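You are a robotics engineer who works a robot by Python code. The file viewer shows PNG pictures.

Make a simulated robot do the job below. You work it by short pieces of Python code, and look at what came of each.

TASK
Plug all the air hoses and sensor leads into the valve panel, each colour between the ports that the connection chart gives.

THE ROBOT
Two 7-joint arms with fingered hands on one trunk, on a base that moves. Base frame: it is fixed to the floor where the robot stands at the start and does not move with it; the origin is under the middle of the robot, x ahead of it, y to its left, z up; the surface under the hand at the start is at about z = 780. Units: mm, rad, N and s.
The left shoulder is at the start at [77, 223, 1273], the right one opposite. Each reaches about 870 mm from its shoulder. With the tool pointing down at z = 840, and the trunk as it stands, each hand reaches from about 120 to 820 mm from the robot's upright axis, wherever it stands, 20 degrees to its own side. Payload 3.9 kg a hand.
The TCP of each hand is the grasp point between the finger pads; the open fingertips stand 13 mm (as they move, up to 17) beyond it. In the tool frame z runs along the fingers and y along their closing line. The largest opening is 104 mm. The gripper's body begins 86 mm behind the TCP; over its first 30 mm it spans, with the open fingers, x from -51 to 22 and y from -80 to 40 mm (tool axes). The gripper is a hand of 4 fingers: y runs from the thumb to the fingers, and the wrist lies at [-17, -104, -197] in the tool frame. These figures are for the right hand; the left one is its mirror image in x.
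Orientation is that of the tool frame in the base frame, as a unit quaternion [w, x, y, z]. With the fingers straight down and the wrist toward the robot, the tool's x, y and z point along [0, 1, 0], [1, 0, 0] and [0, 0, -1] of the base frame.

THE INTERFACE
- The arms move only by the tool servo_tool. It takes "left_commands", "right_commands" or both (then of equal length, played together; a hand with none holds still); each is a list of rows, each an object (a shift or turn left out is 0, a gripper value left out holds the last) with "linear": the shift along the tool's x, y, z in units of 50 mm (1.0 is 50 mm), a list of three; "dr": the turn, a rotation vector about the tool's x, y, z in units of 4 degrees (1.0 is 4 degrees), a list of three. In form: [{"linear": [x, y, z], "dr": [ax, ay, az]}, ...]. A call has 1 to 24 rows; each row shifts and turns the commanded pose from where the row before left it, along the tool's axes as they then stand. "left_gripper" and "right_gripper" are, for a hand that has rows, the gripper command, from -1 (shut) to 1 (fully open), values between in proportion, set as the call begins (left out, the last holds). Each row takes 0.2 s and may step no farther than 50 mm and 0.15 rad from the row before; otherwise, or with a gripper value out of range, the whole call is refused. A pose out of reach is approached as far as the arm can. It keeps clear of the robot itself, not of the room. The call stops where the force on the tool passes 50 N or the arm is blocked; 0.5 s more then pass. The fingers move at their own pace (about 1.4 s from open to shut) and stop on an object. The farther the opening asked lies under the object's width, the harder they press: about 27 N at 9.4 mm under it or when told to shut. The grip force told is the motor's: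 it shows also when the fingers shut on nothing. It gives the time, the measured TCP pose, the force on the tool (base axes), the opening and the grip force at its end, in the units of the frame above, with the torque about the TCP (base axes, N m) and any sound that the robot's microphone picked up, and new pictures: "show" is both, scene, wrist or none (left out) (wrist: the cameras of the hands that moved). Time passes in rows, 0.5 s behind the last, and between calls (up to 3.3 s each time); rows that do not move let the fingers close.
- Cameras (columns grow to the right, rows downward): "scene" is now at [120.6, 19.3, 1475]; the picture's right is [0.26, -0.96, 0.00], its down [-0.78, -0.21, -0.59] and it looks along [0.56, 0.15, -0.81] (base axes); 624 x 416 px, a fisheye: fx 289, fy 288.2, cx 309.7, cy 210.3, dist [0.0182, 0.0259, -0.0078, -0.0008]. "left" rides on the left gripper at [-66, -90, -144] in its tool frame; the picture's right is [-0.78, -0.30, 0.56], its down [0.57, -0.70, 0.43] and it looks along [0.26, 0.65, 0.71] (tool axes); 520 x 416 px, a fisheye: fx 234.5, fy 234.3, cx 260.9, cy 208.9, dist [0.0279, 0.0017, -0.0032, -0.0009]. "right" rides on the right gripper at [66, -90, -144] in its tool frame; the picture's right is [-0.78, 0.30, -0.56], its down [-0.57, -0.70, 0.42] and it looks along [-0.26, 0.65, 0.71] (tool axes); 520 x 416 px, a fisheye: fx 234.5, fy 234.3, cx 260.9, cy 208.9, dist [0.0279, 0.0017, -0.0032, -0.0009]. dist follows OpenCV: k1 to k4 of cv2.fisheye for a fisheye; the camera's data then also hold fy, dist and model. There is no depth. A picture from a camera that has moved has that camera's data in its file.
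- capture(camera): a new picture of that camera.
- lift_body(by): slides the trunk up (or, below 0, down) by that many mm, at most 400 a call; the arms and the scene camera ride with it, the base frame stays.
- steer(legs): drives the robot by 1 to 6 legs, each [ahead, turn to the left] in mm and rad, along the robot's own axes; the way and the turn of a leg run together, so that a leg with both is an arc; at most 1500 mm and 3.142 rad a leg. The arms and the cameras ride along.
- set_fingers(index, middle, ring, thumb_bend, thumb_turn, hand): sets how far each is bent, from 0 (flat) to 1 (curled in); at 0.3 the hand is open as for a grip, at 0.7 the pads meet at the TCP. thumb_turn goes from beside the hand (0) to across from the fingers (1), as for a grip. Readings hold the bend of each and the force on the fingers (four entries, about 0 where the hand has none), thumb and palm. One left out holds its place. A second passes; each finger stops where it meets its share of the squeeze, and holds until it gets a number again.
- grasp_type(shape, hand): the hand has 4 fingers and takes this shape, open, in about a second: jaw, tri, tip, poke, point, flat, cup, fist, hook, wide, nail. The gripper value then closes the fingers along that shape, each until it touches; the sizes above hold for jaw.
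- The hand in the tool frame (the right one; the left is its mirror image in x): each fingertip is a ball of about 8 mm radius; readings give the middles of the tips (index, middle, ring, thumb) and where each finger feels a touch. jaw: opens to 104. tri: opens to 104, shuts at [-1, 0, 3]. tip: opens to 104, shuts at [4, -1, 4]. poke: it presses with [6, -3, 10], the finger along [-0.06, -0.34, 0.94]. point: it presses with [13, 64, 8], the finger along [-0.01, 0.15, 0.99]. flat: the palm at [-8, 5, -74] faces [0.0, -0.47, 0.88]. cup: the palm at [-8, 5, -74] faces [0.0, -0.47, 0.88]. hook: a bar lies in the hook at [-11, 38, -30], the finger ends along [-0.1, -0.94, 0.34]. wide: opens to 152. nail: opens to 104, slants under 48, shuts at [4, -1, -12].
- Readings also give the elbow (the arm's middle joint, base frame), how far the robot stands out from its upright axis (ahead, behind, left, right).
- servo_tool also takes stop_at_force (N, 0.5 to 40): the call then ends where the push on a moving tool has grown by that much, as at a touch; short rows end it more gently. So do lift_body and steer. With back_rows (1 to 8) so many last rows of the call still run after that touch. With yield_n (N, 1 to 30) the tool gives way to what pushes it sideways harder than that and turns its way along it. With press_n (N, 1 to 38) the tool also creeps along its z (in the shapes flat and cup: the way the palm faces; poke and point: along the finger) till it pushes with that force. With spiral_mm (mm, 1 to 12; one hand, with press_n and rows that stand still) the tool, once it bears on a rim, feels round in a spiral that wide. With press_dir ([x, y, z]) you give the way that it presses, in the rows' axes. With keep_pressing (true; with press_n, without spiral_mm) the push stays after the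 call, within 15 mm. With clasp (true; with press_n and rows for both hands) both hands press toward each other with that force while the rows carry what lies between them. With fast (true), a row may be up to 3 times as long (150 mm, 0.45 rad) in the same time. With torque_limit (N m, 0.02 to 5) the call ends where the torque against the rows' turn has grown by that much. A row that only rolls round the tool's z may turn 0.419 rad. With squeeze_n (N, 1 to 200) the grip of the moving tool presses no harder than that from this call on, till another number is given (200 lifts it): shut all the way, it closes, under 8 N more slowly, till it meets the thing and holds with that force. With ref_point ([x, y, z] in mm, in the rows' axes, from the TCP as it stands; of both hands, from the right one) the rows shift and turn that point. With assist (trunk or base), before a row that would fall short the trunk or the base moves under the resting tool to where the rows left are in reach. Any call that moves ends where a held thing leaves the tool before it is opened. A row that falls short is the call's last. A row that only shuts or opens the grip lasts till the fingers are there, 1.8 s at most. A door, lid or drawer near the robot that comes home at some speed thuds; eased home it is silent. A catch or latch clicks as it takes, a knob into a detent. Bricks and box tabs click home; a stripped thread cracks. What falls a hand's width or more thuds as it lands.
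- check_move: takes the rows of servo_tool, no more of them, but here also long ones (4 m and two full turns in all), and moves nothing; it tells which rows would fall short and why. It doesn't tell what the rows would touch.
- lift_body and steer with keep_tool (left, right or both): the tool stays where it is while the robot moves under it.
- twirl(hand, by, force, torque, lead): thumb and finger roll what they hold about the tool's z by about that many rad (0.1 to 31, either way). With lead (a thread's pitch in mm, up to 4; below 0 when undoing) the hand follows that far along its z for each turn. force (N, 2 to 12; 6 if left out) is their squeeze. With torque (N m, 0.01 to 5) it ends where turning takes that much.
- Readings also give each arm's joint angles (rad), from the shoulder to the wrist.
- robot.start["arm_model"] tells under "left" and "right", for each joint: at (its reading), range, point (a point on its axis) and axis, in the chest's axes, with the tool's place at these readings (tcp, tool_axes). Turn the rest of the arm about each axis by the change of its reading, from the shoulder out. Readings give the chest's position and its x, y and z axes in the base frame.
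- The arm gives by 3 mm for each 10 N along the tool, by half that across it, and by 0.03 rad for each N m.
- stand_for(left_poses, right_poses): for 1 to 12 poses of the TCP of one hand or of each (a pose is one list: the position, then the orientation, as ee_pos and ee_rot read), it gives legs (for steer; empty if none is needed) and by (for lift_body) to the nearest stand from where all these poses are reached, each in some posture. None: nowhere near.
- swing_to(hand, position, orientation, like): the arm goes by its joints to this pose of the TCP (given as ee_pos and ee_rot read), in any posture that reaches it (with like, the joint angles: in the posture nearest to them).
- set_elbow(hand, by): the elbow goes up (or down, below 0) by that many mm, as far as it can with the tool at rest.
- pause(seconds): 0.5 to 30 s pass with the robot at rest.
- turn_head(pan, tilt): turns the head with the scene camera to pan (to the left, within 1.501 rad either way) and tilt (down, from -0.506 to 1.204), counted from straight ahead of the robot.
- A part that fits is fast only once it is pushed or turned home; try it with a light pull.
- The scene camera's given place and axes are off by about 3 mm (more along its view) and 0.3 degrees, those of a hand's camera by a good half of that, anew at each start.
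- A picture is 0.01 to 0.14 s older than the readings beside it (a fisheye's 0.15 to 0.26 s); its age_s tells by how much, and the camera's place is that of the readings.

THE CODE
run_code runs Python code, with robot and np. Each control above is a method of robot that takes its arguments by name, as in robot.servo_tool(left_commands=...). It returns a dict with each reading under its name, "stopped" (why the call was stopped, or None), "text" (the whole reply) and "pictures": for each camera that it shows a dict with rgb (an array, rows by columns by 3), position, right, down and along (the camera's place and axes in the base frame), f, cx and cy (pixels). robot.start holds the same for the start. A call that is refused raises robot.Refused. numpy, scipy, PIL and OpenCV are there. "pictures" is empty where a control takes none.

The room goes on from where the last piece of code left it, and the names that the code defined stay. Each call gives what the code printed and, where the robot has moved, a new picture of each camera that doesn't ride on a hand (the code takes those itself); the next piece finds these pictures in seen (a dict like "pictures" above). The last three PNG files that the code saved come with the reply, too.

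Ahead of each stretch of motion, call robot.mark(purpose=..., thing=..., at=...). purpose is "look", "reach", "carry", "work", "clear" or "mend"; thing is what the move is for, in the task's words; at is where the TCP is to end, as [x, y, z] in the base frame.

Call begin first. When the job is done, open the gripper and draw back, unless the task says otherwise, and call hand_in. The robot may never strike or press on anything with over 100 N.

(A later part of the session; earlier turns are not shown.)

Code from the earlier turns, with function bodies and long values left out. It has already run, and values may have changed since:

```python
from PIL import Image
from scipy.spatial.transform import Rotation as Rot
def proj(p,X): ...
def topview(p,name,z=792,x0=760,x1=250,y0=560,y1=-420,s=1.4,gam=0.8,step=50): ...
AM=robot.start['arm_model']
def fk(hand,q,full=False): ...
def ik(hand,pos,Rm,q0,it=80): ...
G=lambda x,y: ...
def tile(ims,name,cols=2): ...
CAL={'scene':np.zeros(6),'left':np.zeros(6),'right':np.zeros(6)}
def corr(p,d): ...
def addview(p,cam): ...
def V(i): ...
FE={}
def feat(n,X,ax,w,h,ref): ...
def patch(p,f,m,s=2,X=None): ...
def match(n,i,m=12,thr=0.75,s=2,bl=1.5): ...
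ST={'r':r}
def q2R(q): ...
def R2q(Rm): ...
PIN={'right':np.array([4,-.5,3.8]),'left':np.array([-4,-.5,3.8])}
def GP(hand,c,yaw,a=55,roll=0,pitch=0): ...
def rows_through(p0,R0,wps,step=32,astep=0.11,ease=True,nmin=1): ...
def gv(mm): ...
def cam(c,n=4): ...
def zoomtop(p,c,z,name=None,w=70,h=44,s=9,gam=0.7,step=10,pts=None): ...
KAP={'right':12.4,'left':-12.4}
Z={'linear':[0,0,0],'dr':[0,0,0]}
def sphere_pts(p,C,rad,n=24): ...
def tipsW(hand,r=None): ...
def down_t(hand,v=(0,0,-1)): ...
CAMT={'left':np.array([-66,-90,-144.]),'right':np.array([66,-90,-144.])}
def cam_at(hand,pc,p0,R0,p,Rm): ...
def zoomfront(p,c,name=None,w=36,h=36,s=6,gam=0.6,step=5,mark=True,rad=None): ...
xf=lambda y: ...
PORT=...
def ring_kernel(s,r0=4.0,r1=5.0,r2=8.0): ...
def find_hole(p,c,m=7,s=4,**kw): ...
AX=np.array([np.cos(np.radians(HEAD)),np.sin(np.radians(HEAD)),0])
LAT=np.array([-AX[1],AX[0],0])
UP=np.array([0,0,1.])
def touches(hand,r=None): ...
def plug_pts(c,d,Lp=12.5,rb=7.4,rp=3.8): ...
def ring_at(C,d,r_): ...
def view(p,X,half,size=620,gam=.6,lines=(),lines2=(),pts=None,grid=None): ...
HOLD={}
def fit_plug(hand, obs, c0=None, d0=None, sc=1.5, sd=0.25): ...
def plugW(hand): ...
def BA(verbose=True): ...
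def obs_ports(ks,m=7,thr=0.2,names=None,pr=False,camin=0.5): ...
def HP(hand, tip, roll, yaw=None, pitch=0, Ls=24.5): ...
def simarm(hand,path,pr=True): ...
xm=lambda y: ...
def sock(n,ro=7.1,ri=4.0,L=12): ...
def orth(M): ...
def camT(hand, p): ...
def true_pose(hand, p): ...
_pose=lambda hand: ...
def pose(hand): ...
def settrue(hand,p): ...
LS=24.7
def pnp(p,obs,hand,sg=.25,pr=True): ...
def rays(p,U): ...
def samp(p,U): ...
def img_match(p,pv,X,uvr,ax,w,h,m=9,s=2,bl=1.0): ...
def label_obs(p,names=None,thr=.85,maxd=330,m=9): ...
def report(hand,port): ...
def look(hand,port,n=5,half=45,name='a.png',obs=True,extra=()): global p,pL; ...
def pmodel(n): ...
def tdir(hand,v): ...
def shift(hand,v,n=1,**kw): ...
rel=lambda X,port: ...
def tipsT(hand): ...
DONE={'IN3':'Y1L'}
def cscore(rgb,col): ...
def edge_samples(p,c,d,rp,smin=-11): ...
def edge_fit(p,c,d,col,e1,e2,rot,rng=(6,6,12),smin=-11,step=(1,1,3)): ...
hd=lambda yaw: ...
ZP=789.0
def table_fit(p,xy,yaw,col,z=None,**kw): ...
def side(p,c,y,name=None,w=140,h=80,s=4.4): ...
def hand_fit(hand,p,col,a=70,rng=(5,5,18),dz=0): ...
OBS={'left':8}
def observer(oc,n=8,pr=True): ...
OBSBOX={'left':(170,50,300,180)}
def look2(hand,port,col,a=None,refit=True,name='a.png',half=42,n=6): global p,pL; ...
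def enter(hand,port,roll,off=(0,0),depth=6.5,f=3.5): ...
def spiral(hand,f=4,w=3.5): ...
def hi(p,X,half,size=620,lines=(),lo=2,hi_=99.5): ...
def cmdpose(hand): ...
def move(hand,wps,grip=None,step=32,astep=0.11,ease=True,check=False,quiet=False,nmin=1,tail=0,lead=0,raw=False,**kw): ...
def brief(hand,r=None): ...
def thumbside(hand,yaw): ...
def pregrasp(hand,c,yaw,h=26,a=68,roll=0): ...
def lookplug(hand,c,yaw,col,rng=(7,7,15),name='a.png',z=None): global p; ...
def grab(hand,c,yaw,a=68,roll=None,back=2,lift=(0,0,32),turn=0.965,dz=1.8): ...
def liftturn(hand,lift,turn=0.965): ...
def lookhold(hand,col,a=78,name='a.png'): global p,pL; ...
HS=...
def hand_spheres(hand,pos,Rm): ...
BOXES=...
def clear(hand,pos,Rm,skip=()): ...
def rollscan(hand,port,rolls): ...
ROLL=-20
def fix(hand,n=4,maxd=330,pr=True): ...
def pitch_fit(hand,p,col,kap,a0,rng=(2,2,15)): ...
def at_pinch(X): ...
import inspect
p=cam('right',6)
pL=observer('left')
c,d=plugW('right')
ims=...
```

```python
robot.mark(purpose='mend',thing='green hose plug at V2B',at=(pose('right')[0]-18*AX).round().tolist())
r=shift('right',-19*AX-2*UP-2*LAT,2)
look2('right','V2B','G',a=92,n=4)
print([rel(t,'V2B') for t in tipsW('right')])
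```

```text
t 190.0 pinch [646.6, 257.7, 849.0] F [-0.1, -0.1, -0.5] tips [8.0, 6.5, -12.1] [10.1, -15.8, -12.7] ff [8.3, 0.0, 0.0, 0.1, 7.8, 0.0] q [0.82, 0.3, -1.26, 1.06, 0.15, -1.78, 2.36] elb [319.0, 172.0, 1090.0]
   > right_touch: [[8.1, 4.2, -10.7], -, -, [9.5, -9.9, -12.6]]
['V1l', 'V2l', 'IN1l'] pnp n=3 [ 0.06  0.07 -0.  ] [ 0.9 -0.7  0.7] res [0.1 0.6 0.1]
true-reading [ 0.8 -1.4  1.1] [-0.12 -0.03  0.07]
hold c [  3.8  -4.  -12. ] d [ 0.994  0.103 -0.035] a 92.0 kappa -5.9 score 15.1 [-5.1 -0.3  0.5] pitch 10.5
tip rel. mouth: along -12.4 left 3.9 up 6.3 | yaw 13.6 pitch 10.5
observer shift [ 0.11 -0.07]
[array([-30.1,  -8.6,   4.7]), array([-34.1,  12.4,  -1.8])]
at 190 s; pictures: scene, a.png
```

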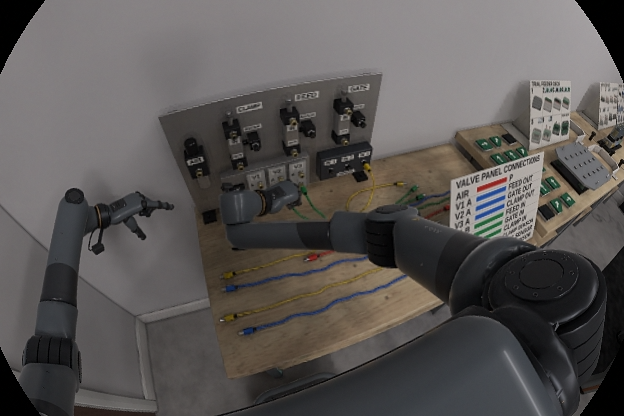

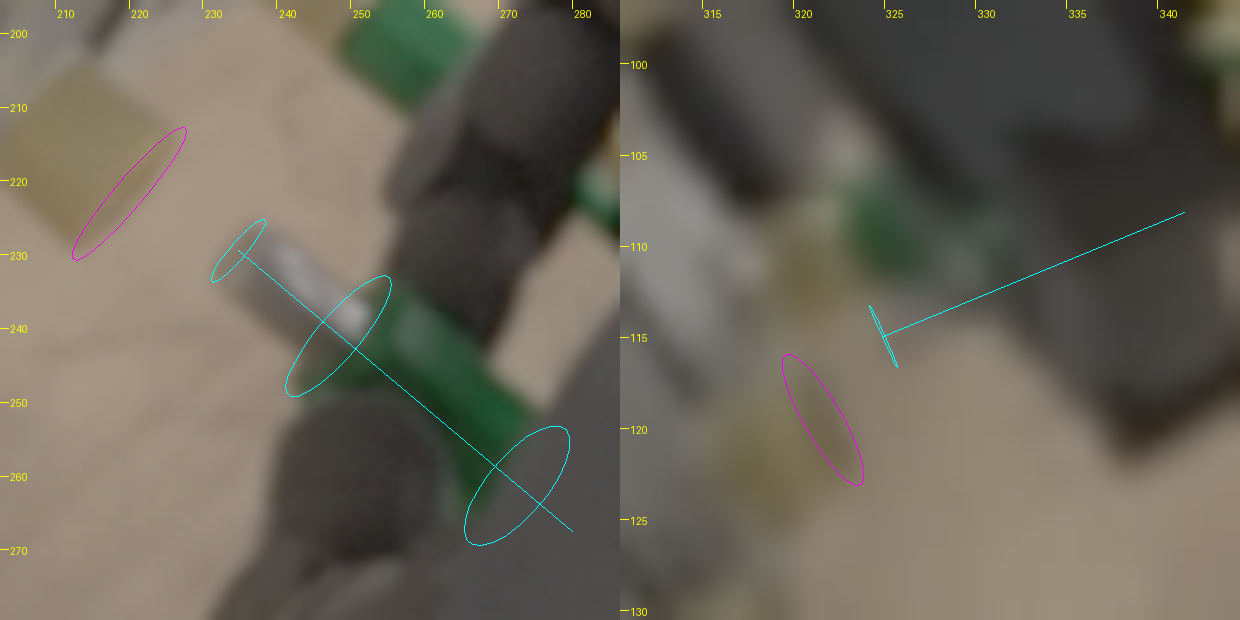

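```python
pL=observer('left',16)
c,d=plugW('right')
ims=[view(pL,c+15*d,16,gam=.7), view(pL,c+15*d,16,gam=.7,lines=plug_pts(c,d,Lp=LS-12),pts=tipsT('right'))]
tile(ims,'a.png')
print(ST['r']['time'])
```

```text
observer shift [ 0.1  -0.09]
190.0
at 190 s; pictures: a.png
```

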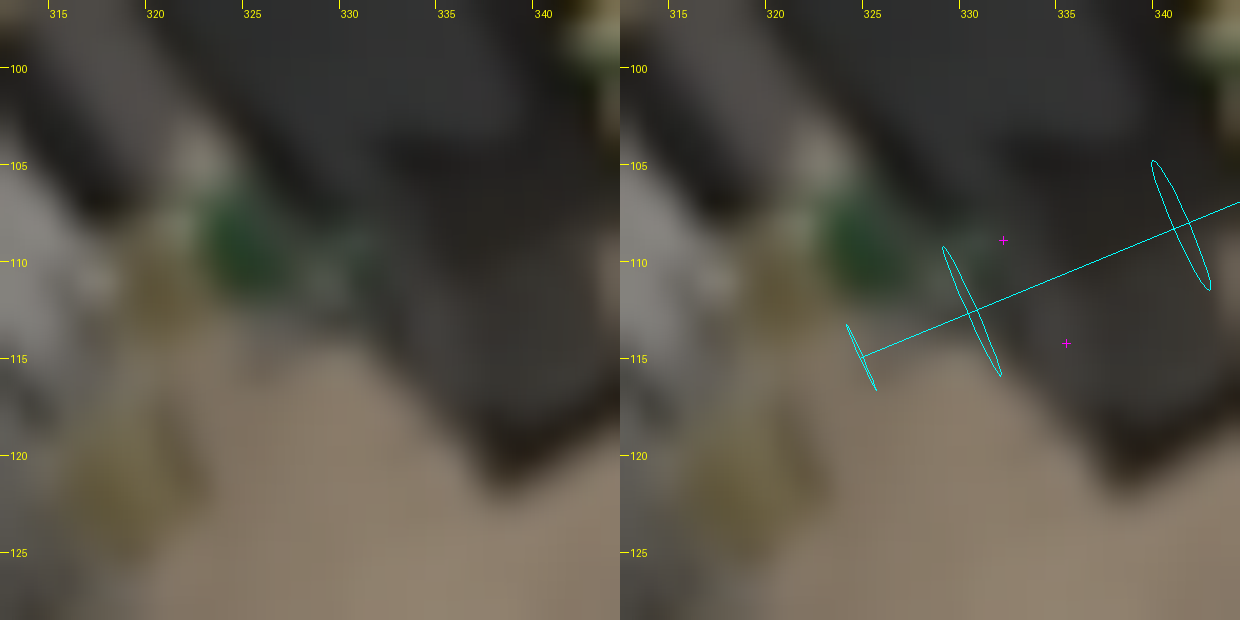

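```python
import time
print(HS); print(BOXES)
t0=time.time(); p=fix('right',2); print(time.time()-t0)
t0=time.time(); c,dt,pin=pitch_fit('right',p,'G',-5.4,97,rng=(3,1,15)); print(time.time()-t0)
HOLD['right']=(c,dt); report('right','V2B')
for yaw in (0,20,40):
  for c_ in ((600,270),(610,255),(590,250)):
    T=GP('right',[*c_,791],yaw,68); print(yaw,c_,clear('right',*T))
topview(cam('scene',2),'a.png')
print(ST['r']['text'])
```

```text
{'itip': (8, 8, -12, 7), 'iDIP': (9, 29, -16, 9), 'iPIP': (10, 41, -38, 9.5), 'iprox': (11, 34, -60, 10), 'iMCP': (12, 27, -80, 13), 'mPIP': (-11, 33, -35, 9), 'mDIP': (-11, 10, -30, 9), 'rPIP': (-33, 32, -39, 9), 'rDIP': (-31, 8, -36, 9), 'mMCP': (-11, 28, -80, 13), 'rMCP': (-35, 28, -85, 13), 'ttip': (12, -17, -13, 8), 'tIP': (14, -38, -16, 10), 'tMCP': (11, -44, -52, 13), 'tbase': (5, -35, -95, 20), 'palm': (-12, 0, -100, 30), 'palm2': (-12, -40, -130, 35), 'flange': (-17, -70, -155, 45), 'wrist': (-17, -104, -197, 55), 'cam': (68, -95, -150, 21), 'brk': (35, -90, -160, 12)}
{'plate': (52, -48, 515, 781, 1150), 'manifold': (20, 170, 412, 820, 955), 'inbox': (17, -35, 135, 835, 925), 'air': (16, 440, 490, 975, 1100), 'ccyl': (16, 341, 379, 960, 1100), 'csens': (16, 299, 325, 1014, 1042), 'fcyl': (16, 196, 234, 960, 1100), 'fsens': (16, 154, 180, 1014, 1042), 'gcyl': (16, 51.7, 89.7, 960, 1100), 'gsens': (16, 9.700000000000003, 35.7, 1014, 1042)}
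['V1l', 'V2l', 'IN1l'] pnp n=3 [ 0.06  0.07 -0.  ] [ 0.9 -0.7  0.7] res [0.1 0.6 0.1]
true-reading [ 0.8 -1.4  1.1] [-0.12 -0.03  0.06]
0.985304594039917
pitchfit c [  3.8  -3.9 -12.1] a 92.2 score 15.5 [ 0.1 -1.5 -4.8] world pitch 10.5
0.17234468460083008
tip rel. mouth: along -12.4 left 4.0 up 6.4 | yaw 14.2 pitch 10.5
0 (600, 270) [(35.5, 'iPIP', 'V3Bhose'), (44.3, 'cam', 'cOUT'), (56.6, 'cam', 'ccyl')]
0 (610, 255) [(19.4, 'iprox', 'V3Bhose'), (38.9, 'cam', 'cOUT'), (46.8, 'cam', 'ccyl')]
0 (590, 250) [(36.1, 'iprox', 'V3Bhose'), (58.0, 'cam', 'cOUT'), (63.6, 'cam', 'V1A')]
20 (600, 270) [(23.6, 'iprox', 'V3Bhose'), (50.3, 'iPIP', 'V3Bplug'), (70.7, 'cam', 'cOUT')]
20 (610, 255) [(6.1, 'iprox', 'V3Bhose'), (37.8, 'iprox', 'V3Bplug'), (63.2, 'cam', 'cOUT')]
20 (590, 250) [(22.0, 'iprox', 'V3Bhose'), (54.7, 'iPIP', 'V3Bplug'), (82.5, 'iPIP', 'V3B')]
40 (600, 270) [(17.4, 'iprox', 'V3Bhose'), (39.1, 'iprox', 'V3Bplug'), (63.5, 'iPIP', 'V3B')]
40 (610, 255) [(2.2, 'iprox', 'V3Bhose'), (24.3, 'iprox', 'V3Bplug'), (50.8, 'iPIP', 'V3B')]
40 (590, 250) [(8.6, 'iprox', 'V3Bhose'), (41.7, 'iPIP', 'V3Bplug'), (68.3, 'iPIP', 'V3B')]
time: 190.0
left_ee_pos: [681.9, 625.7, 892.6]
left_ee_rot: [0.186, 0.96, 0.205, 0.039]
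left_force: [-0.9, 0.6, 0.6]
left_ft_torque: [-0.01, 0.02, -0.02]
left_grip_width: 98.2
left_grip_force: 0.1
left_shape: tip
left_bend: [0.32, 0.93, 0.95, 0.3, 0.98]
left_finger forces: [0.0, 0.1, 0.0, 0.1, 0.1, 0.0]
left_fingertips: [[-12.3, 58.0, 3.2], [10.5, -3.2, -45.9], [29.6, -6.9, -54.1], [-0.4, -60.2, 1.2]]
left_joint angles: [0.586, 0.545, -0.206, 1.112, 1.559, -1.175, -1.229]
left_elbow: [277.9, 771.2, 1088.1]
right_ee_pos: [644.8, 250.9, 837.5]
right_ee_rot: [0.157, 0.975, 0.136, 0.082]
right_force: [-0.1, -0.1, -0.5]
right_ft_torque: [0.0, 0.0, 0.03]
right_grip_width: 6.7
right_grip_force: 8.0
right_shape: fingers
right_bend: [0.75, 1.0, 1.0, 0.5, 0.94]
right_finger forces: [8.3, 0.0, 0.0, 0.1, 7.8, 0.0]
right_fingertips: [[8.0, 6.5, -12.1], [-10.3, -2.7, -58.3], [-29.3, -5.2, -63.6], [10.1, -15.8, -12.7]]
right_touch: [[8.1, 4.2, -10.7], -, -, [9.5, -9.9, -12.6]]
right_joint angles: [0.819, 0.298, -1.258, 1.061, 0.152, -1.785, 2.363]
right_elbow: [318.6, 172.2, 1089.9]
right joints allow a turn about the tool's z of: [0.698, -2.618]
trunk travel left (down, up): [-726.0, 214.0]
robot x, y, heading: [19.9, 418.2, 0.001]
stands out: [712.0, 243.0, 422.0, 321.0]
chest position: [18.0, 420.1, 1273.8]
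chest axes: [[1.0, -0.0001, 0.0], [0.0001, 1.0, 0.0001], [0.0, -0.0001, 1.0]]
head pan, tilt: [-0.379, 0.902]
at 190 s; pictures: a.png
```

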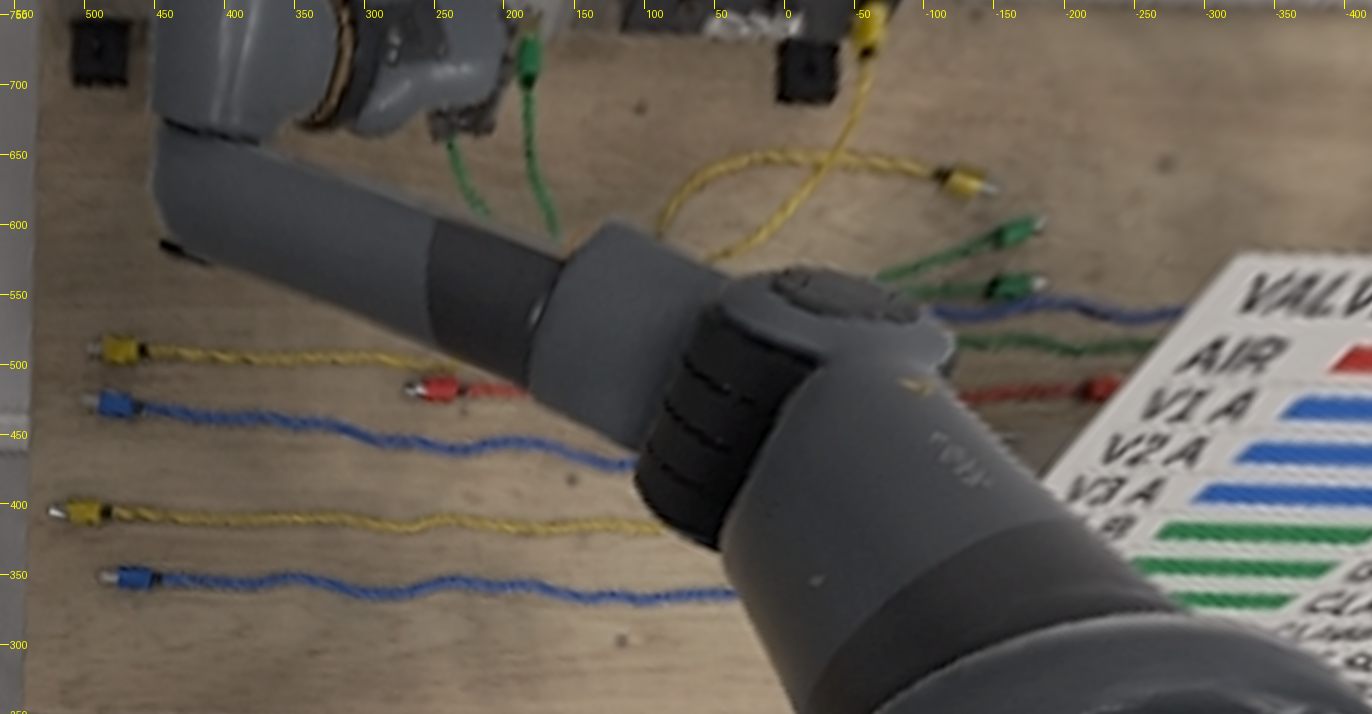

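```python
print(CAMT, OBS, OBSBOX, CAL)
print({n:(f['X'].round(1).tolist(),f['ax']) for n,f in FE.items()})
pL=cam('left',2); Image.fromarray(np.uint8(pL['rgb'])).resize((1040,832)).save('a.png')
```

```text
{'left': array([ -66.,  -90., -144.]), 'right': array([  66.,  -90., -144.])} {'left': 8} {'left': (170, 50, 300, 180)} {'scene': array([-5.77097660e-03, -2.45596985e-05, -4.95328560e-03,  1.44658965e+00,
        3.00606451e+00,  5.84326070e+00]), 'left': array([ 1.96439283e-03,  1.78621668e-05, -7.09531138e-04, -6.78899921e-02,
       -9.96954584e-01,  1.27082651e+00]), 'right': array([-0.00153832, -0.00066244, -0.00115125,  0.3794545 ,  0.4352299 ,
       -0.08058805])}
{'AIRl': ([703.5, 471.2, 1024.3], 0), 'cOUTl': ([705.4, 366.0, 1001.1], 0), 'fOUTl': ([700.6, 217.8, 1004.4], 0), 'gOUTl': ([697.5, 71.7, 1005.1], 0), 'Pl': ([702.3, 388.4, 886.8], 0), 'V1l': ([700.2, 326.2, 921.3], 0), 'V2l': ([699.2, 265.3, 920.6], 0), 'V3l': ([697.8, 204.8, 920.9], 0), 'IN1l': ([694.9, 105.2, 901.3], 0), 'IN2l': ([693.7, 48.6, 903.0], 0), 'IN3l': ([692.6, -6.2, 903.0], 0), 'CLAMPl': ([740.4, 305.2, 1113.2], 0), 'FEEDl': ([736.6, 161.7, 1117.1], 0), 'GATEl': ([733.2, 15.1, 1120.3], 0), 'k1': ([683.4, 96.2, 781.1], 2), 'k2': ([644.2, -279.2, 780.3], 2), 'k3': ([417.2, 145.3, 782.6], 2), 'k4': ([301.3, 110.2, 781.7], 2), 'Y1L': ([641.6, 402.0, 791.4], 2), 'Y1R': ([642.2, -73.4, 792.0], 2), 'G1L': ([613.0, 230.1, 790.0], 2), 'G1R': ([606.3, -248.5, 790.6], 2), 'G2L': ([567.3, 246.7, 791.2], 2), 'B1L': ([546.7, 98.8, 791.2], 2), 'G3L': ([528.1, 168.6, 789.5], 2), 'Y2L': ([510.2, 477.5, 792.0], 2), 'Y2R': ([496.1, -1.1, 792.5], 2), 'R1L': ([483.2, 245.0, 789.6], 2), 'B2L': ([470.9, 479.5, 791.1], 2), 'B2R': ([422.4, -2.0, 790.2], 2), 'Y3L': ([393.3, 501.6, 790.6], 2), 'Y3R': ([383.0,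 23.8, 790.5], 2), 'B3L': ([345.9, 465.2, 790.1], 2), 'B3R': ([333.0, -11.8, 790.4], 2), 'AIR': ([687.1, 465.5, 995.7], 0), 'P': ([685.8, 387.5, 855.3], 0), 'V1A': ([683.0, 318.5, 893.4], 0), 'V1B': ([683.8, 319.0, 846.5], 0), 'V2A': ([681.4, 259.1, 893.1], 0), 'V2B': ([680.7, 259.0, 848.5], 0), 'V3A': ([680.5, 198.8, 893.0], 0), 'V3B': ([680.2, 198.9, 847.5], 0), 'cOUT': ([684.1, 360.2, 978.9], 0), 'fOUT': ([680.6, 215.6, 978.9], 0), 'gOUT': ([677.5, 71.2, 978.5], 0), 'cIN': ([684.5, 360.2, 1078.2], 0), 'fIN': ([681.4, 215.4, 1077.6], 0), 'gIN': ([678.2, 71.0, 1077.2], 0), 'Y2tip': ([511.3, 499.3, 790.1], 2)}
at 190 s; pictures: a.png
```

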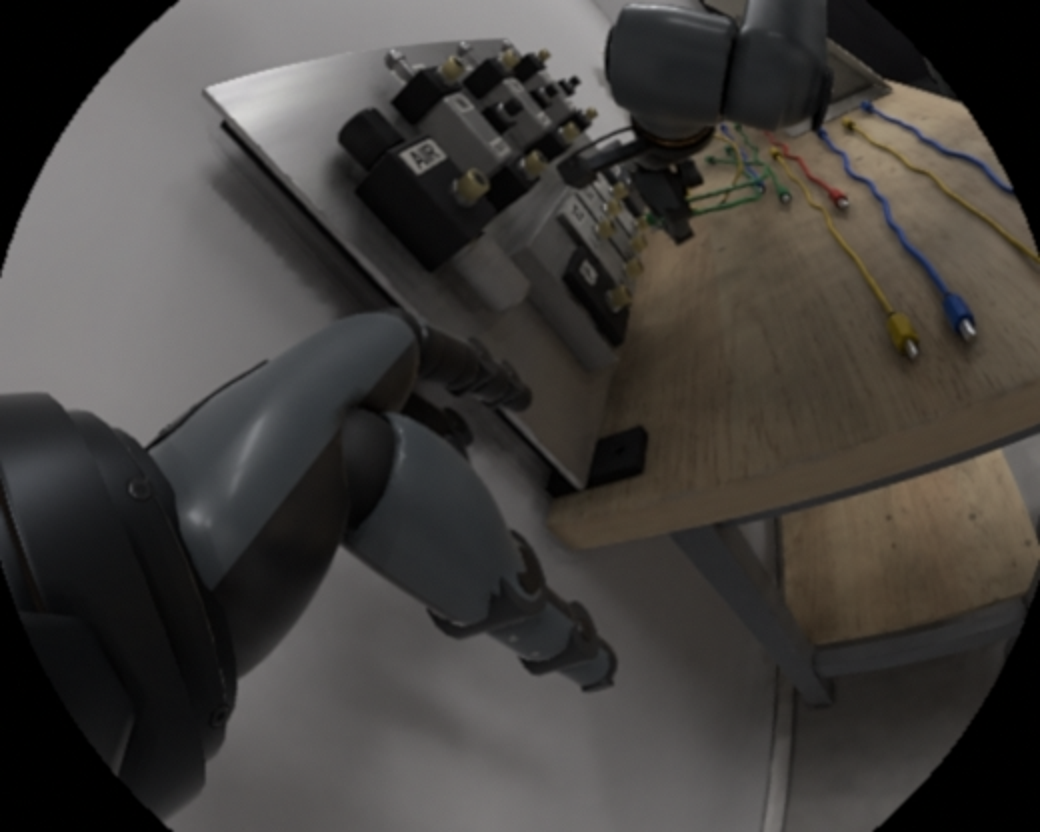

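```python
pL0=cam('left',1); p0,R0=_pose('left'); t=camT('left',pL0); Ct=np.c_[t['right'],t['down'],t['along']]
r=ST['r']; q0=np.array(r['left_joint angles']); cp=np.array(r['chest position']); Rb=np.array(r['chest axes']).T
def mkcam(hand,pos,Rm,ref):
    t=camT(hand,ref); q=dict(ref); q['position']=pos+Rm@t['position']; q['right'],q['down'],q['along']=Rm@t['right'],Rm@t['down'],Rm@t['along']; return q
def boxd(C,b): return np.linalg.norm(np.maximum(np.maximum(np.array(b[::2])-C,C-np.array(b[1::2])),0),axis=1)
OB=[(258,775,-508,545,700,781),(700,775,-48,520,781,1150),(670,740,430,495,900,1100),(790,900,-500,1200,0,2000),(300,690,0,570,781,920),(300,690,0,635,920,1100)]
rng=np.random.default_rng(0); best=[]
tg=np.array([PORT[n]-15*AX for n in ('V3A','V2B','V1B','P','IN1','V1A')])
for it in range(30000):
    cpos=np.array([rng.uniform(560,625),rng.uniform(580,700),rng.uniform(835,880)]); Rm=Rot.from_rotvec(rng.normal(0,.5,3)).as_matrix()@R0
    pos=cpos-Rm@t['position']; C,Rr=hand_spheres('left',pos,Rm)
    cl=min((boxd(C,b)-Rr).min() for b in OB)
    if cl<14: continue
    uv=proj(mkcam('left',pos,Rm,pL0),tg)
    if uv[:,0].min()<285 or uv[:,1].min()<25 or uv[:,1].max()>330 or np.linalg.norm(uv-[260,209],axis=1).max()>215: continue
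    ang=np.degrees(Rot.from_matrix(Rm@R0.T).magnitude())
    best.append((cpos[1]+.5*abs(cpos[2]-850)+.4*ang,cl,ang,cpos,pos,Rm,uv))
best.sort(key=lambda b:b[0])
for b in best[:12]:
    q,e,P=ik('left',Rb.T@(b[4]-cp),Rb.T@b[5],q0)
    print(round(b[0]),'cl %.0f ang %.0f'%b[1:3],'cam',b[3].round(),'tcp',b[4].round(),'uv',b[6][1].round(),'ikerr %.3f'%e,q.round(2))
print(AM['left']['range'])
```

```text
665 cl 16 ang 25 cam [575. 654. 849.] tcp [731. 583. 791.] uv [391.  68.] ikerr 0.030 [ 0.84  0.25  0.33  0.25  1.59 -0.96 -1.94]
669 cl 14 ang 21 cam [596. 656. 860.] tcp [731. 574. 773.] uv [386.  71.] ikerr 0.125 [ 0.74  0.23  0.07  0.51  1.55 -0.96 -1.52]
679 cl 16 ang 23 cam [592. 669. 848.] tcp [729. 591. 760.] uv [390.  61.] ikerr 0.147 [ 0.72  0.24  0.1   0.51  1.55 -0.95 -1.53]
682 cl 14 ang 34 cam [590. 664. 858.] tcp [731. 577. 788.] uv [425. 118.] ikerr 0.144 [ 0.71  0.19  0.35  0.51  1.54 -1.05 -1.5 ]
683 cl 15 ang 23 cam [586. 673. 851.] tcp [700. 586. 741.] uv [366.  62.] ikerr 0.163 [ 0.71  0.26 -0.05  0.51  1.56 -1.02 -1.36]
686 cl 20 ang 29 cam [575. 668. 863.] tcp [718. 590. 785.] uv [409.  94.] ikerr 0.063 [ 0.7   0.24  0.24  0.51  1.55 -1.   -1.54]
689 cl 18 ang 37 cam [562. 674. 850.] tcp [723. 601. 816.] uv [433. 120.] ikerr 0.040 [ 0.68  0.19  0.58  0.52  1.54 -1.12 -1.81]
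690 cl 20 ang 16 cam [598. 683. 849.] tcp [722. 596. 750.] uv [360.  53.] ikerr 0.186 [ 0.73  0.27 -0.03  0.51  1.56 -1.01 -1.5 ]
691 cl 17 ang 25 cam [594. 680. 848.] tcp [713. 584. 752.] uv [380.  82.] ikerr 0.202 [ 0.71  0.24  0.09  0.51  1.56 -1.07 -1.41]
691 cl 14 ang 12 cam [606. 686. 851.] tcp [714. 588. 746.] uv [332.  58.] ikerr 0.222 [ 0.75  0.28 -0.12  0.51  1.57 -1.09 -1.49]
692 cl 23 ang 14 cam [587. 685. 854.] tcp [727. 597. 781.] uv [349.  63.] ikerr 0.096 [ 0.74  0.27  0.09  0.51  1.56 -1.03 -1.75]
693 cl 31 ang 36 cam [562. 674. 842.] tcp [722. 602. 801.] uv [428. 109.] ikerr 0.055 [ 0.65  0.17  0.54  0.58  1.53 -1.08 -1.76]
[[-1.15192, 2.96706], [-0.40143, 2.56563], [-2.56563, 2.56563], [0.03491, 2.51327], [-2.86234, 2.86234], [-2.00713, 2.00713], [-3.00197, 3.00197]]
at 190 s; pictures: none, as the robot has not moved
```

```python
_,_,P,_=fk('left',q0,True); Pw=P@Rb.T+cp; print(Pw.round(), np.linalg.norm(Pw[5]-Pw[1]))
wr=R0.T@(Pw[5]-p0); print(wr)
best=[]
for it in range(60000):
    cpos=np.array([rng.uniform(520,610),rng.uniform(580,700),rng.uniform(835,900)]); Rm=Rot.from_rotvec(rng.normal(0,.45,3)).as_matrix()@R0
    pos=cpos-Rm@t['position']
    if np.linalg.norm(pos+Rm@wr-Pw[1])>612: continue
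    C,Rr=hand_spheres('left',pos,Rm)
    cl=min((boxd(C,b)-Rr).min() for b in OB)
    if cl<14: continue
    uv=proj(mkcam('left',pos,Rm,pL0),tg)
    if uv[:,0].min()<285 or uv[:,1].min()<25 or uv[:,1].max()>330 or np.linalg.norm(uv-[260,209],axis=1).max()>205: continue
    ang=np.degrees(Rot.from_matrix(Rm@R0.T).magnitude())
    best.append((cpos[1]+.6*abs(cpos[2]-850)+.3*ang-.3*(cpos[0]-580),cl,ang,cpos,pos,Rm,uv))
best.sort(key=lambda b:b[0])
for b in best[:12]:
    q,e,P=ik('left',Rb.T@(b[4]-cp),Rb.T@b[5],q0)
    print(round(b[0]),'cl %.0f ang %.0f'%b[1:3],'cam',b[3].round(),'tcp',b[4].round(),'uv',b[6][1].round(),'ikerr %.3f'%e,q.round(2))
```

```text
[[  88.  574. 1274.]
 [  99.  642. 1277.]
 [ 146.  683. 1216.]
 [ 279.  768. 1087.]
 [ 391.  775. 1070.]
 [ 628.  789. 1036.]
 [ 647.  746. 1007.]] 599.558313769834
[  17.09002567 -105.22070597 -196.4682749 ]
726 cl 17 ang 18 cam [523. 685. 882.] tcp [649. 618. 771.] uv [333.  54.] ikerr 0.000 [ 0.42  0.43 -0.23  1.06  1.48 -0.88 -1.14]
729 cl 20 ang 27 cam [524. 688. 878.] tcp [674. 620. 805.] uv [389.  92.] ikerr 0.000 [ 0.37  0.37 -0.04  1.05  1.68 -0.85 -1.36]
739 cl 17 ang 25 cam [524. 690. 893.] tcp [661. 609. 808.] uv [374. 106.] ikerr 0.000 [ 0.4   0.4  -0.08  1.04  1.66 -0.93 -1.25]
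744 cl 22 ang 28 cam [521. 691. 896.] tcp [656. 616. 803.] uv [381. 102.] ikerr 0.000 [ 0.38  0.41 -0.1   1.07  1.63 -0.9  -1.15]
at 190 s; pictures: none, as the robot has not moved
```

```python
best=[]
for it in range(90000):
    cpos=np.array([rng.uniform(540,610),rng.uniform(620,700),rng.uniform(835,900)]); Rm=Rot.from_rotvec(rng.normal(0,.4,3)).as_matrix()@R0
    pos=cpos-Rm@t['position']
    if np.linalg.norm(pos+Rm@wr-Pw[1])>665: continue
    C,Rr=hand_spheres('left',pos,Rm)
    cl=min((boxd(C,b)-Rr).min() for b in OB)
    if cl<14: continue
    uv=proj(mkcam('left',pos,Rm,pL0),tg)
    if uv[:,0].min()<285 or uv[:,1].min()<25 or uv[:,1].max()>330 or np.linalg.norm(uv-[260,209],axis=1).max()>205: continue
    ang=np.degrees(Rot.from_matrix(Rm@R0.T).magnitude())
    best.append((cpos[1]+.6*abs(cpos[2]-850)+.3*ang-.3*(cpos[0]-580),cl,ang,cpos,pos,Rm,uv))
best.sort(key=lambda b:b[0])
for b in best[:12]:
    q,e,P=ik('left',Rb.T@(b[4]-cp),Rb.T@b[5],q0)
    print(round(b[0]),'cl %.0f ang %.0f'%b[1:3],'cam',b[3].round(),'tcp',b[4].round(),'uv',b[6][1].round(),'ikerr %.3f'%e,q.round(2))
```

```text
662 cl 18 ang 24 cam [586. 656. 850.] tcp [736. 576. 791.] uv [392.  78.] ikerr 0.086 [ 0.73  0.2   0.28  0.51  1.55 -0.99 -1.75]
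672 cl 16 ang 26 cam [575. 662. 849.] tcp [726. 583. 792.] uv [397.  88.] ikerr 0.066 [ 0.71  0.21  0.33  0.51  1.54 -1.02 -1.74]
681 cl 16 ang 31 cam [559. 661. 842.] tcp [719. 587. 804.] uv [402.  93.] ikerr 0.006 [ 0.76  0.23  0.49  0.36  1.56 -1.07 -1.98]
682 cl 20 ang 17 cam [584. 678. 850.] tcp [731. 596. 786.] uv [351.  58.] ikerr 0.065 [ 0.72  0.26  0.13  0.53  1.55 -0.99 -1.82]
683 cl 16 ang 30 cam [570. 669. 854.] tcp [721. 585. 803.] uv [409. 111.] ikerr 0.063 [ 0.7   0.2   0.42  0.51  1.54 -1.09 -1.72]
684 cl 16 ang 19 cam [570. 675. 849.] tcp [716. 593. 783.] uv [366.  71.] ikerr 0.046 [ 0.71  0.25  0.19  0.52  1.55 -1.01 -1.76]
686 cl 17 ang 20 cam [580. 675. 859.] tcp [727. 592. 795.] uv [377.  76.] ikerr 0.058 [ 0.73  0.25  0.21  0.51  1.55 -1.02 -1.75]
689 cl 17 ang 24 cam [583. 682. 851.] tcp [735. 597. 804.] uv [385.  83.] ikerr 0.080 [ 0.71  0.23  0.33  0.53  1.54 -1.07 -1.84]
690 cl 18 ang 15 cam [584. 681. 859.] tcp [724. 589. 791.] uv [358.  77.] ikerr 0.080 [ 0.74  0.26  0.14  0.51  1.55 -1.06 -1.75]
692 cl 17 ang 22 cam [562. 678. 848.] tcp [710. 599. 783.] uv [376.  76.] ikerr 0.028 [ 0.69  0.25  0.26  0.51  1.54 -1.02 -1.76]
693 cl 19 ang 25 cam [566. 680. 849.] tcp [718. 594. 803.] uv [386.  96.] ikerr 0.044 [ 0.68  0.22  0.37  0.56  1.54 -1.1  -1.81]
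693 cl 21 ang 19 cam [566. 681. 853.] tcp [709. 604. 776.] uv [369.  65.] ikerr 0.029 [ 0.7   0.27  0.14  0.52  1.55 -0.99 -1.67]
at 190 s; pictures: none, as the robot has not moved
```

```python
b=best[2]; TO=(b[4]+[-12,0,8],b[5])
C,Rr=hand_spheres('left',*TO); print([(boxd(C,o)-Rr).min().round() for o in OB])
path=move('left',[TO],check=True)
for T in path[::2]:
    C,Rr=hand_spheres('left',*T); print([(boxd(C,o)-Rr).min().round() for o in OB])
q=mkcam('left',*TO,pL0); print(q['position'],proj(q,tg).round())
```

```text
[np.float64(49.0), np.float64(46.0), np.float64(81.0), np.float64(53.0), np.float64(6.0), np.float64(11.0)]
7 every row is in reach
[np.float64(133.0), np.float64(70.0), np.float64(94.0), np.float64(62.0), np.float64(22.0), np.float64(-13.0)]
[np.float64(101.0), np.float64(62.0), np.float64(87.0), np.float64(57.0), np.float64(12.0), np.float64(-13.0)]
[np.float64(65.0), np.float64(51.0), np.float64(81.0), np.float64(54.0), np.float64(7.0), np.float64(-5.0)]
[np.float64(49.0), np.float64(46.0), np.float64(81.0), np.float64(53.0), np.float64(6.0), np.float64(11.0)]
[547.32091266 661.30860491 850.17922401] [[392.  75.]
 [399. 101.]
 [389. 108.]
 [368. 115.]
 [407.  78.]
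 [370.  82.]]
at 190 s; pictures: scene
```

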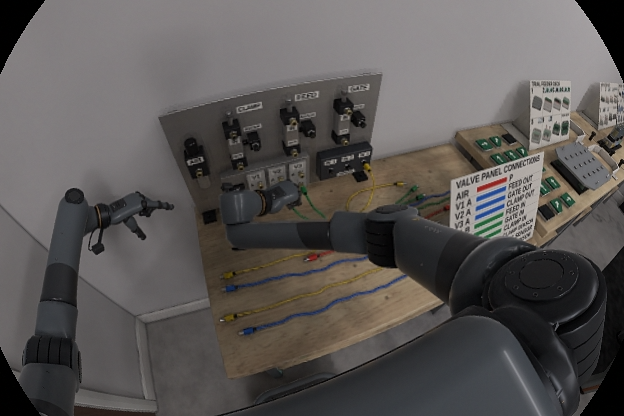

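```python
robot.mark(purpose='look',thing='plugs at the lower ports, seen from the side',at=TO[0].round().tolist())
r=move('left',[TO],grip=26)
pL=cam('left',10)
c,d=plugW('right')
tile([view(pL,PORT['V1B'],70,lines2=sum([pmodel(n)[:1] for n in ('P','V1A','V1B','V2B','V2A','V3A','AIR','cOUT')],[]),gam=.7),view(pL,c+18*d,20,lines=plug_pts(c,d,Lp=LS-12),lines2=pmodel('V2B')[:1],gam=.7)],'a.png')
```

```text
t 191.9 pinch [695.3, 591.4, 819.6] F [0.2, 0.5, 0.3] tips [-8.6, 12.0, 2.6] [-1.2, -18.4, 2.4] ff [0.0, 0.0, 0.1, 0.1, 0.0, 0.1] q [0.54, 0.27, 0.12, 0.74, 1.82, -0.95, -1.79] elb [271.0, 704.0, 1054.0]
   err [-1.4  0.   0.7] [ 0.   0.  -0.4]
at 192 s; pictures: scene, a.png
```

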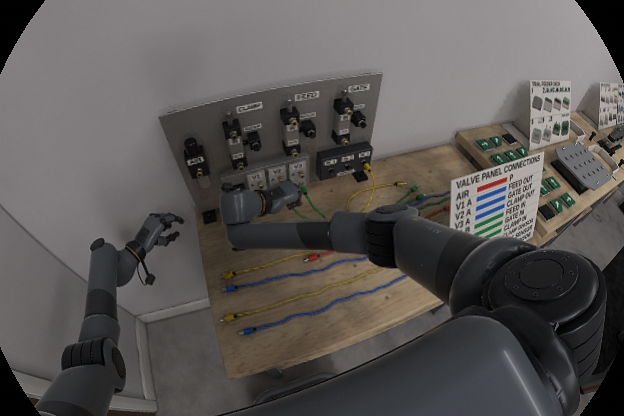

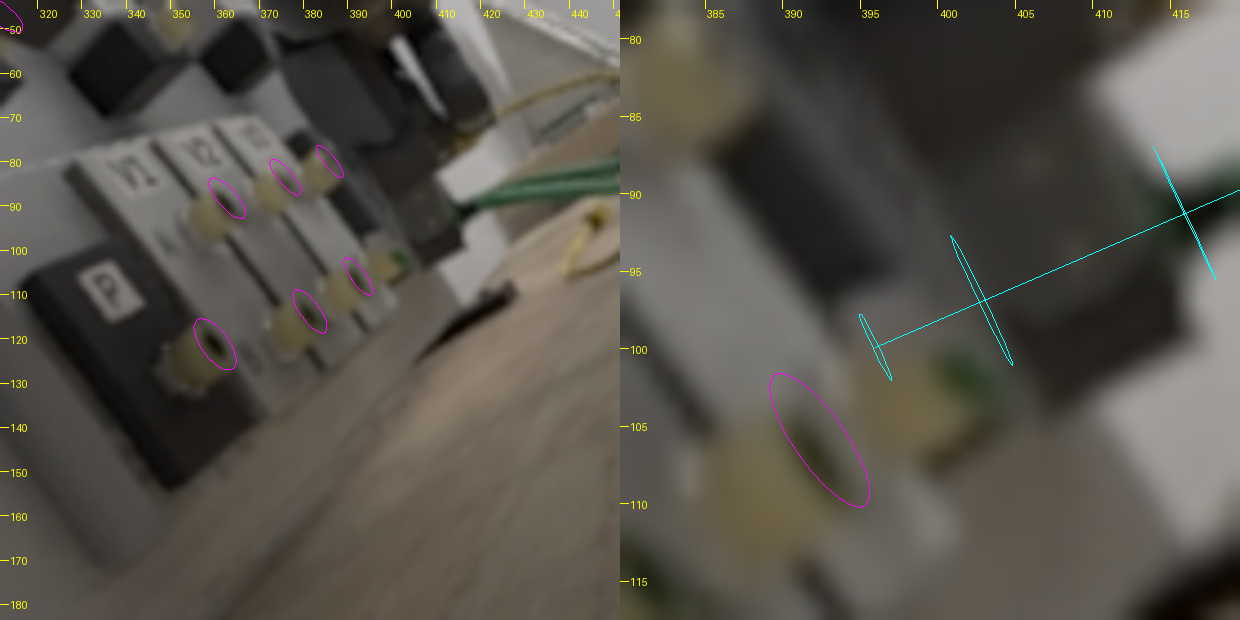

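```python
SAV={'pL':pL,'pR':cam('right',4),'pose':pose('right'),'r':ST['r']}
T=GP('right',[604,272,ZP+4],0,68,-1)
robot.mark(purpose='mend',thing='green hose plug, pinch it farther back',at=T[0].round().tolist())
r=move('right',[GP('right',[618,266,ZP+35],0,68,-8),T],step=14,astep=.07,quiet=True)
r=robot.servo_tool(right_commands=[Z]*2,press_n=2,press_dir=tdir('right',-UP)); ST['r']=r; brief('right')
p0,R0=pose('right')
r=move('right',[(p0+[0,0,1.],R0)],grip=26,tail=2,raw=True)
c,yaw=lookplug('right',np.array([602,272,ZP]),15,'G',rng=(8,8,24))
print([t.round(1) for t in tipsW('right')])
```

```text
t 195.6 pinch [602.8, 272.9, 791.5] F [-0.05, -0.34, 0.15] tips [8.7, 8.1, -11.7] [9.6, -16.0, -12.3] ff [10.1, 0.0, 0.1, 0.0, 10.2, 0.0] q [0.58, 0.24, -1.0, 1.14, 0.09, -1.7, 2.82] elb [271.0, 171.0, 1043.0]
   > right_touch: [[7.3, 4.6, -11.6], -, -, [10.4, -10.1, -12.2]]
t 197.5 pinch [602.8, 273.0, 791.7] F [-0.15, 0.27, -0.19] tips [8.8, 20.2, -12.3] [0.1, -23.2, -12.6] ff [0.0, 0.0, 0.0, 0.0, 0.0, 0.0] q [0.58, 0.24, -1.0, 1.14, 0.09, -1.7, 2.82] elb [271.0, 171.0, 1043.0]
   err [ 0.1  0.2 -0.8] [ 0.1 -0.1  0.1]
true-reading [ 1.1 -1.7  0.9] [-0.05  0.08 -0.1 ]
plug [601.9 278.8 789. ] yaw 41.1 score 11.3 [ 1.7  6.6 26.1]
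[array([602. , 250.5, 791.7]), array([602.3, 294.8, 791.4])]
at 198 s; pictures: scene, a.png
```

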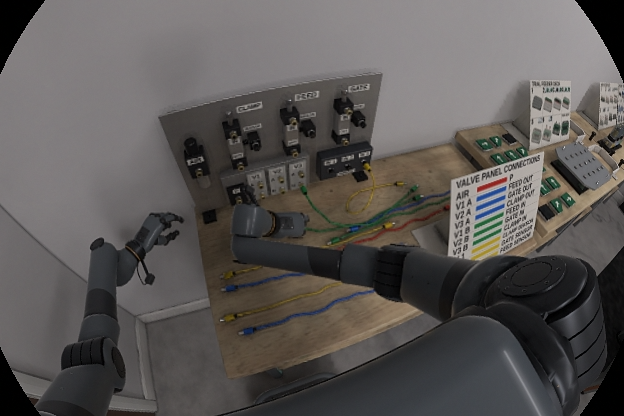

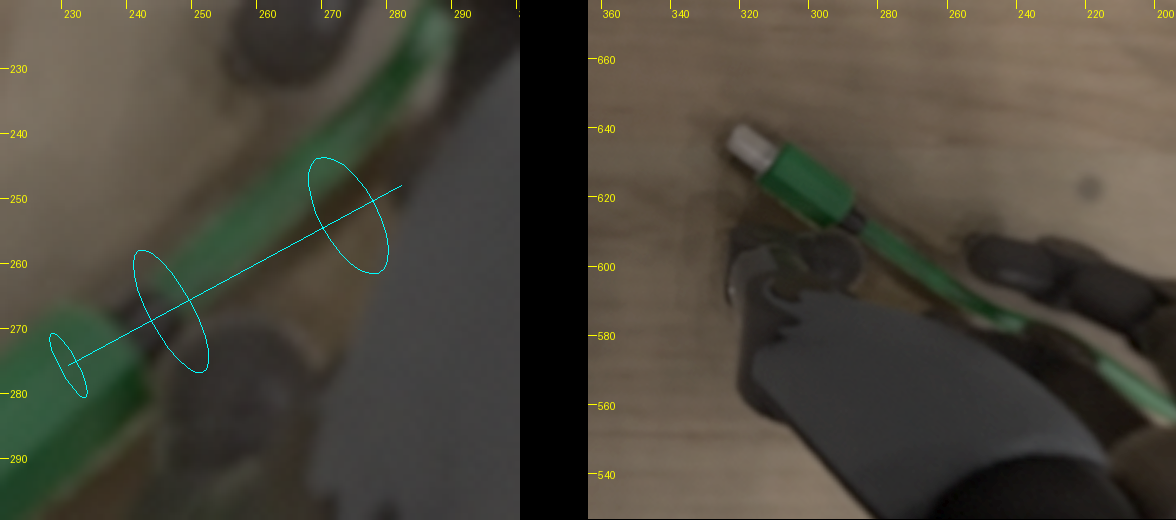

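```python
c,yaw=lookplug('right',np.array([622,300,ZP]),55,'G',rng=(8,8,15),name='b.png')
BG=cam('left',12)
pS=SAV['pL']
X=PORT['V2B']-8*AX
D=dict(pS); D['rgb']=np.clip(128+3*(pS['rgb']-BG['rgb']),0,255)
tile([view(BG,X,16,gam=.7,size=410),view(pS,X,16,gam=.7,size=410),view(D,X,16,gam=1,size=410)],'a.png',3)
```

```text
true-reading [ 1.1 -1.7  0.9] [-0.05  0.08 -0.1 ]
plug [623.2 302.2 789. ] yaw 53.6 score 25.8 [ 2.5  0.3 -1.4]
at 198 s; pictures: b.png, a.png
```

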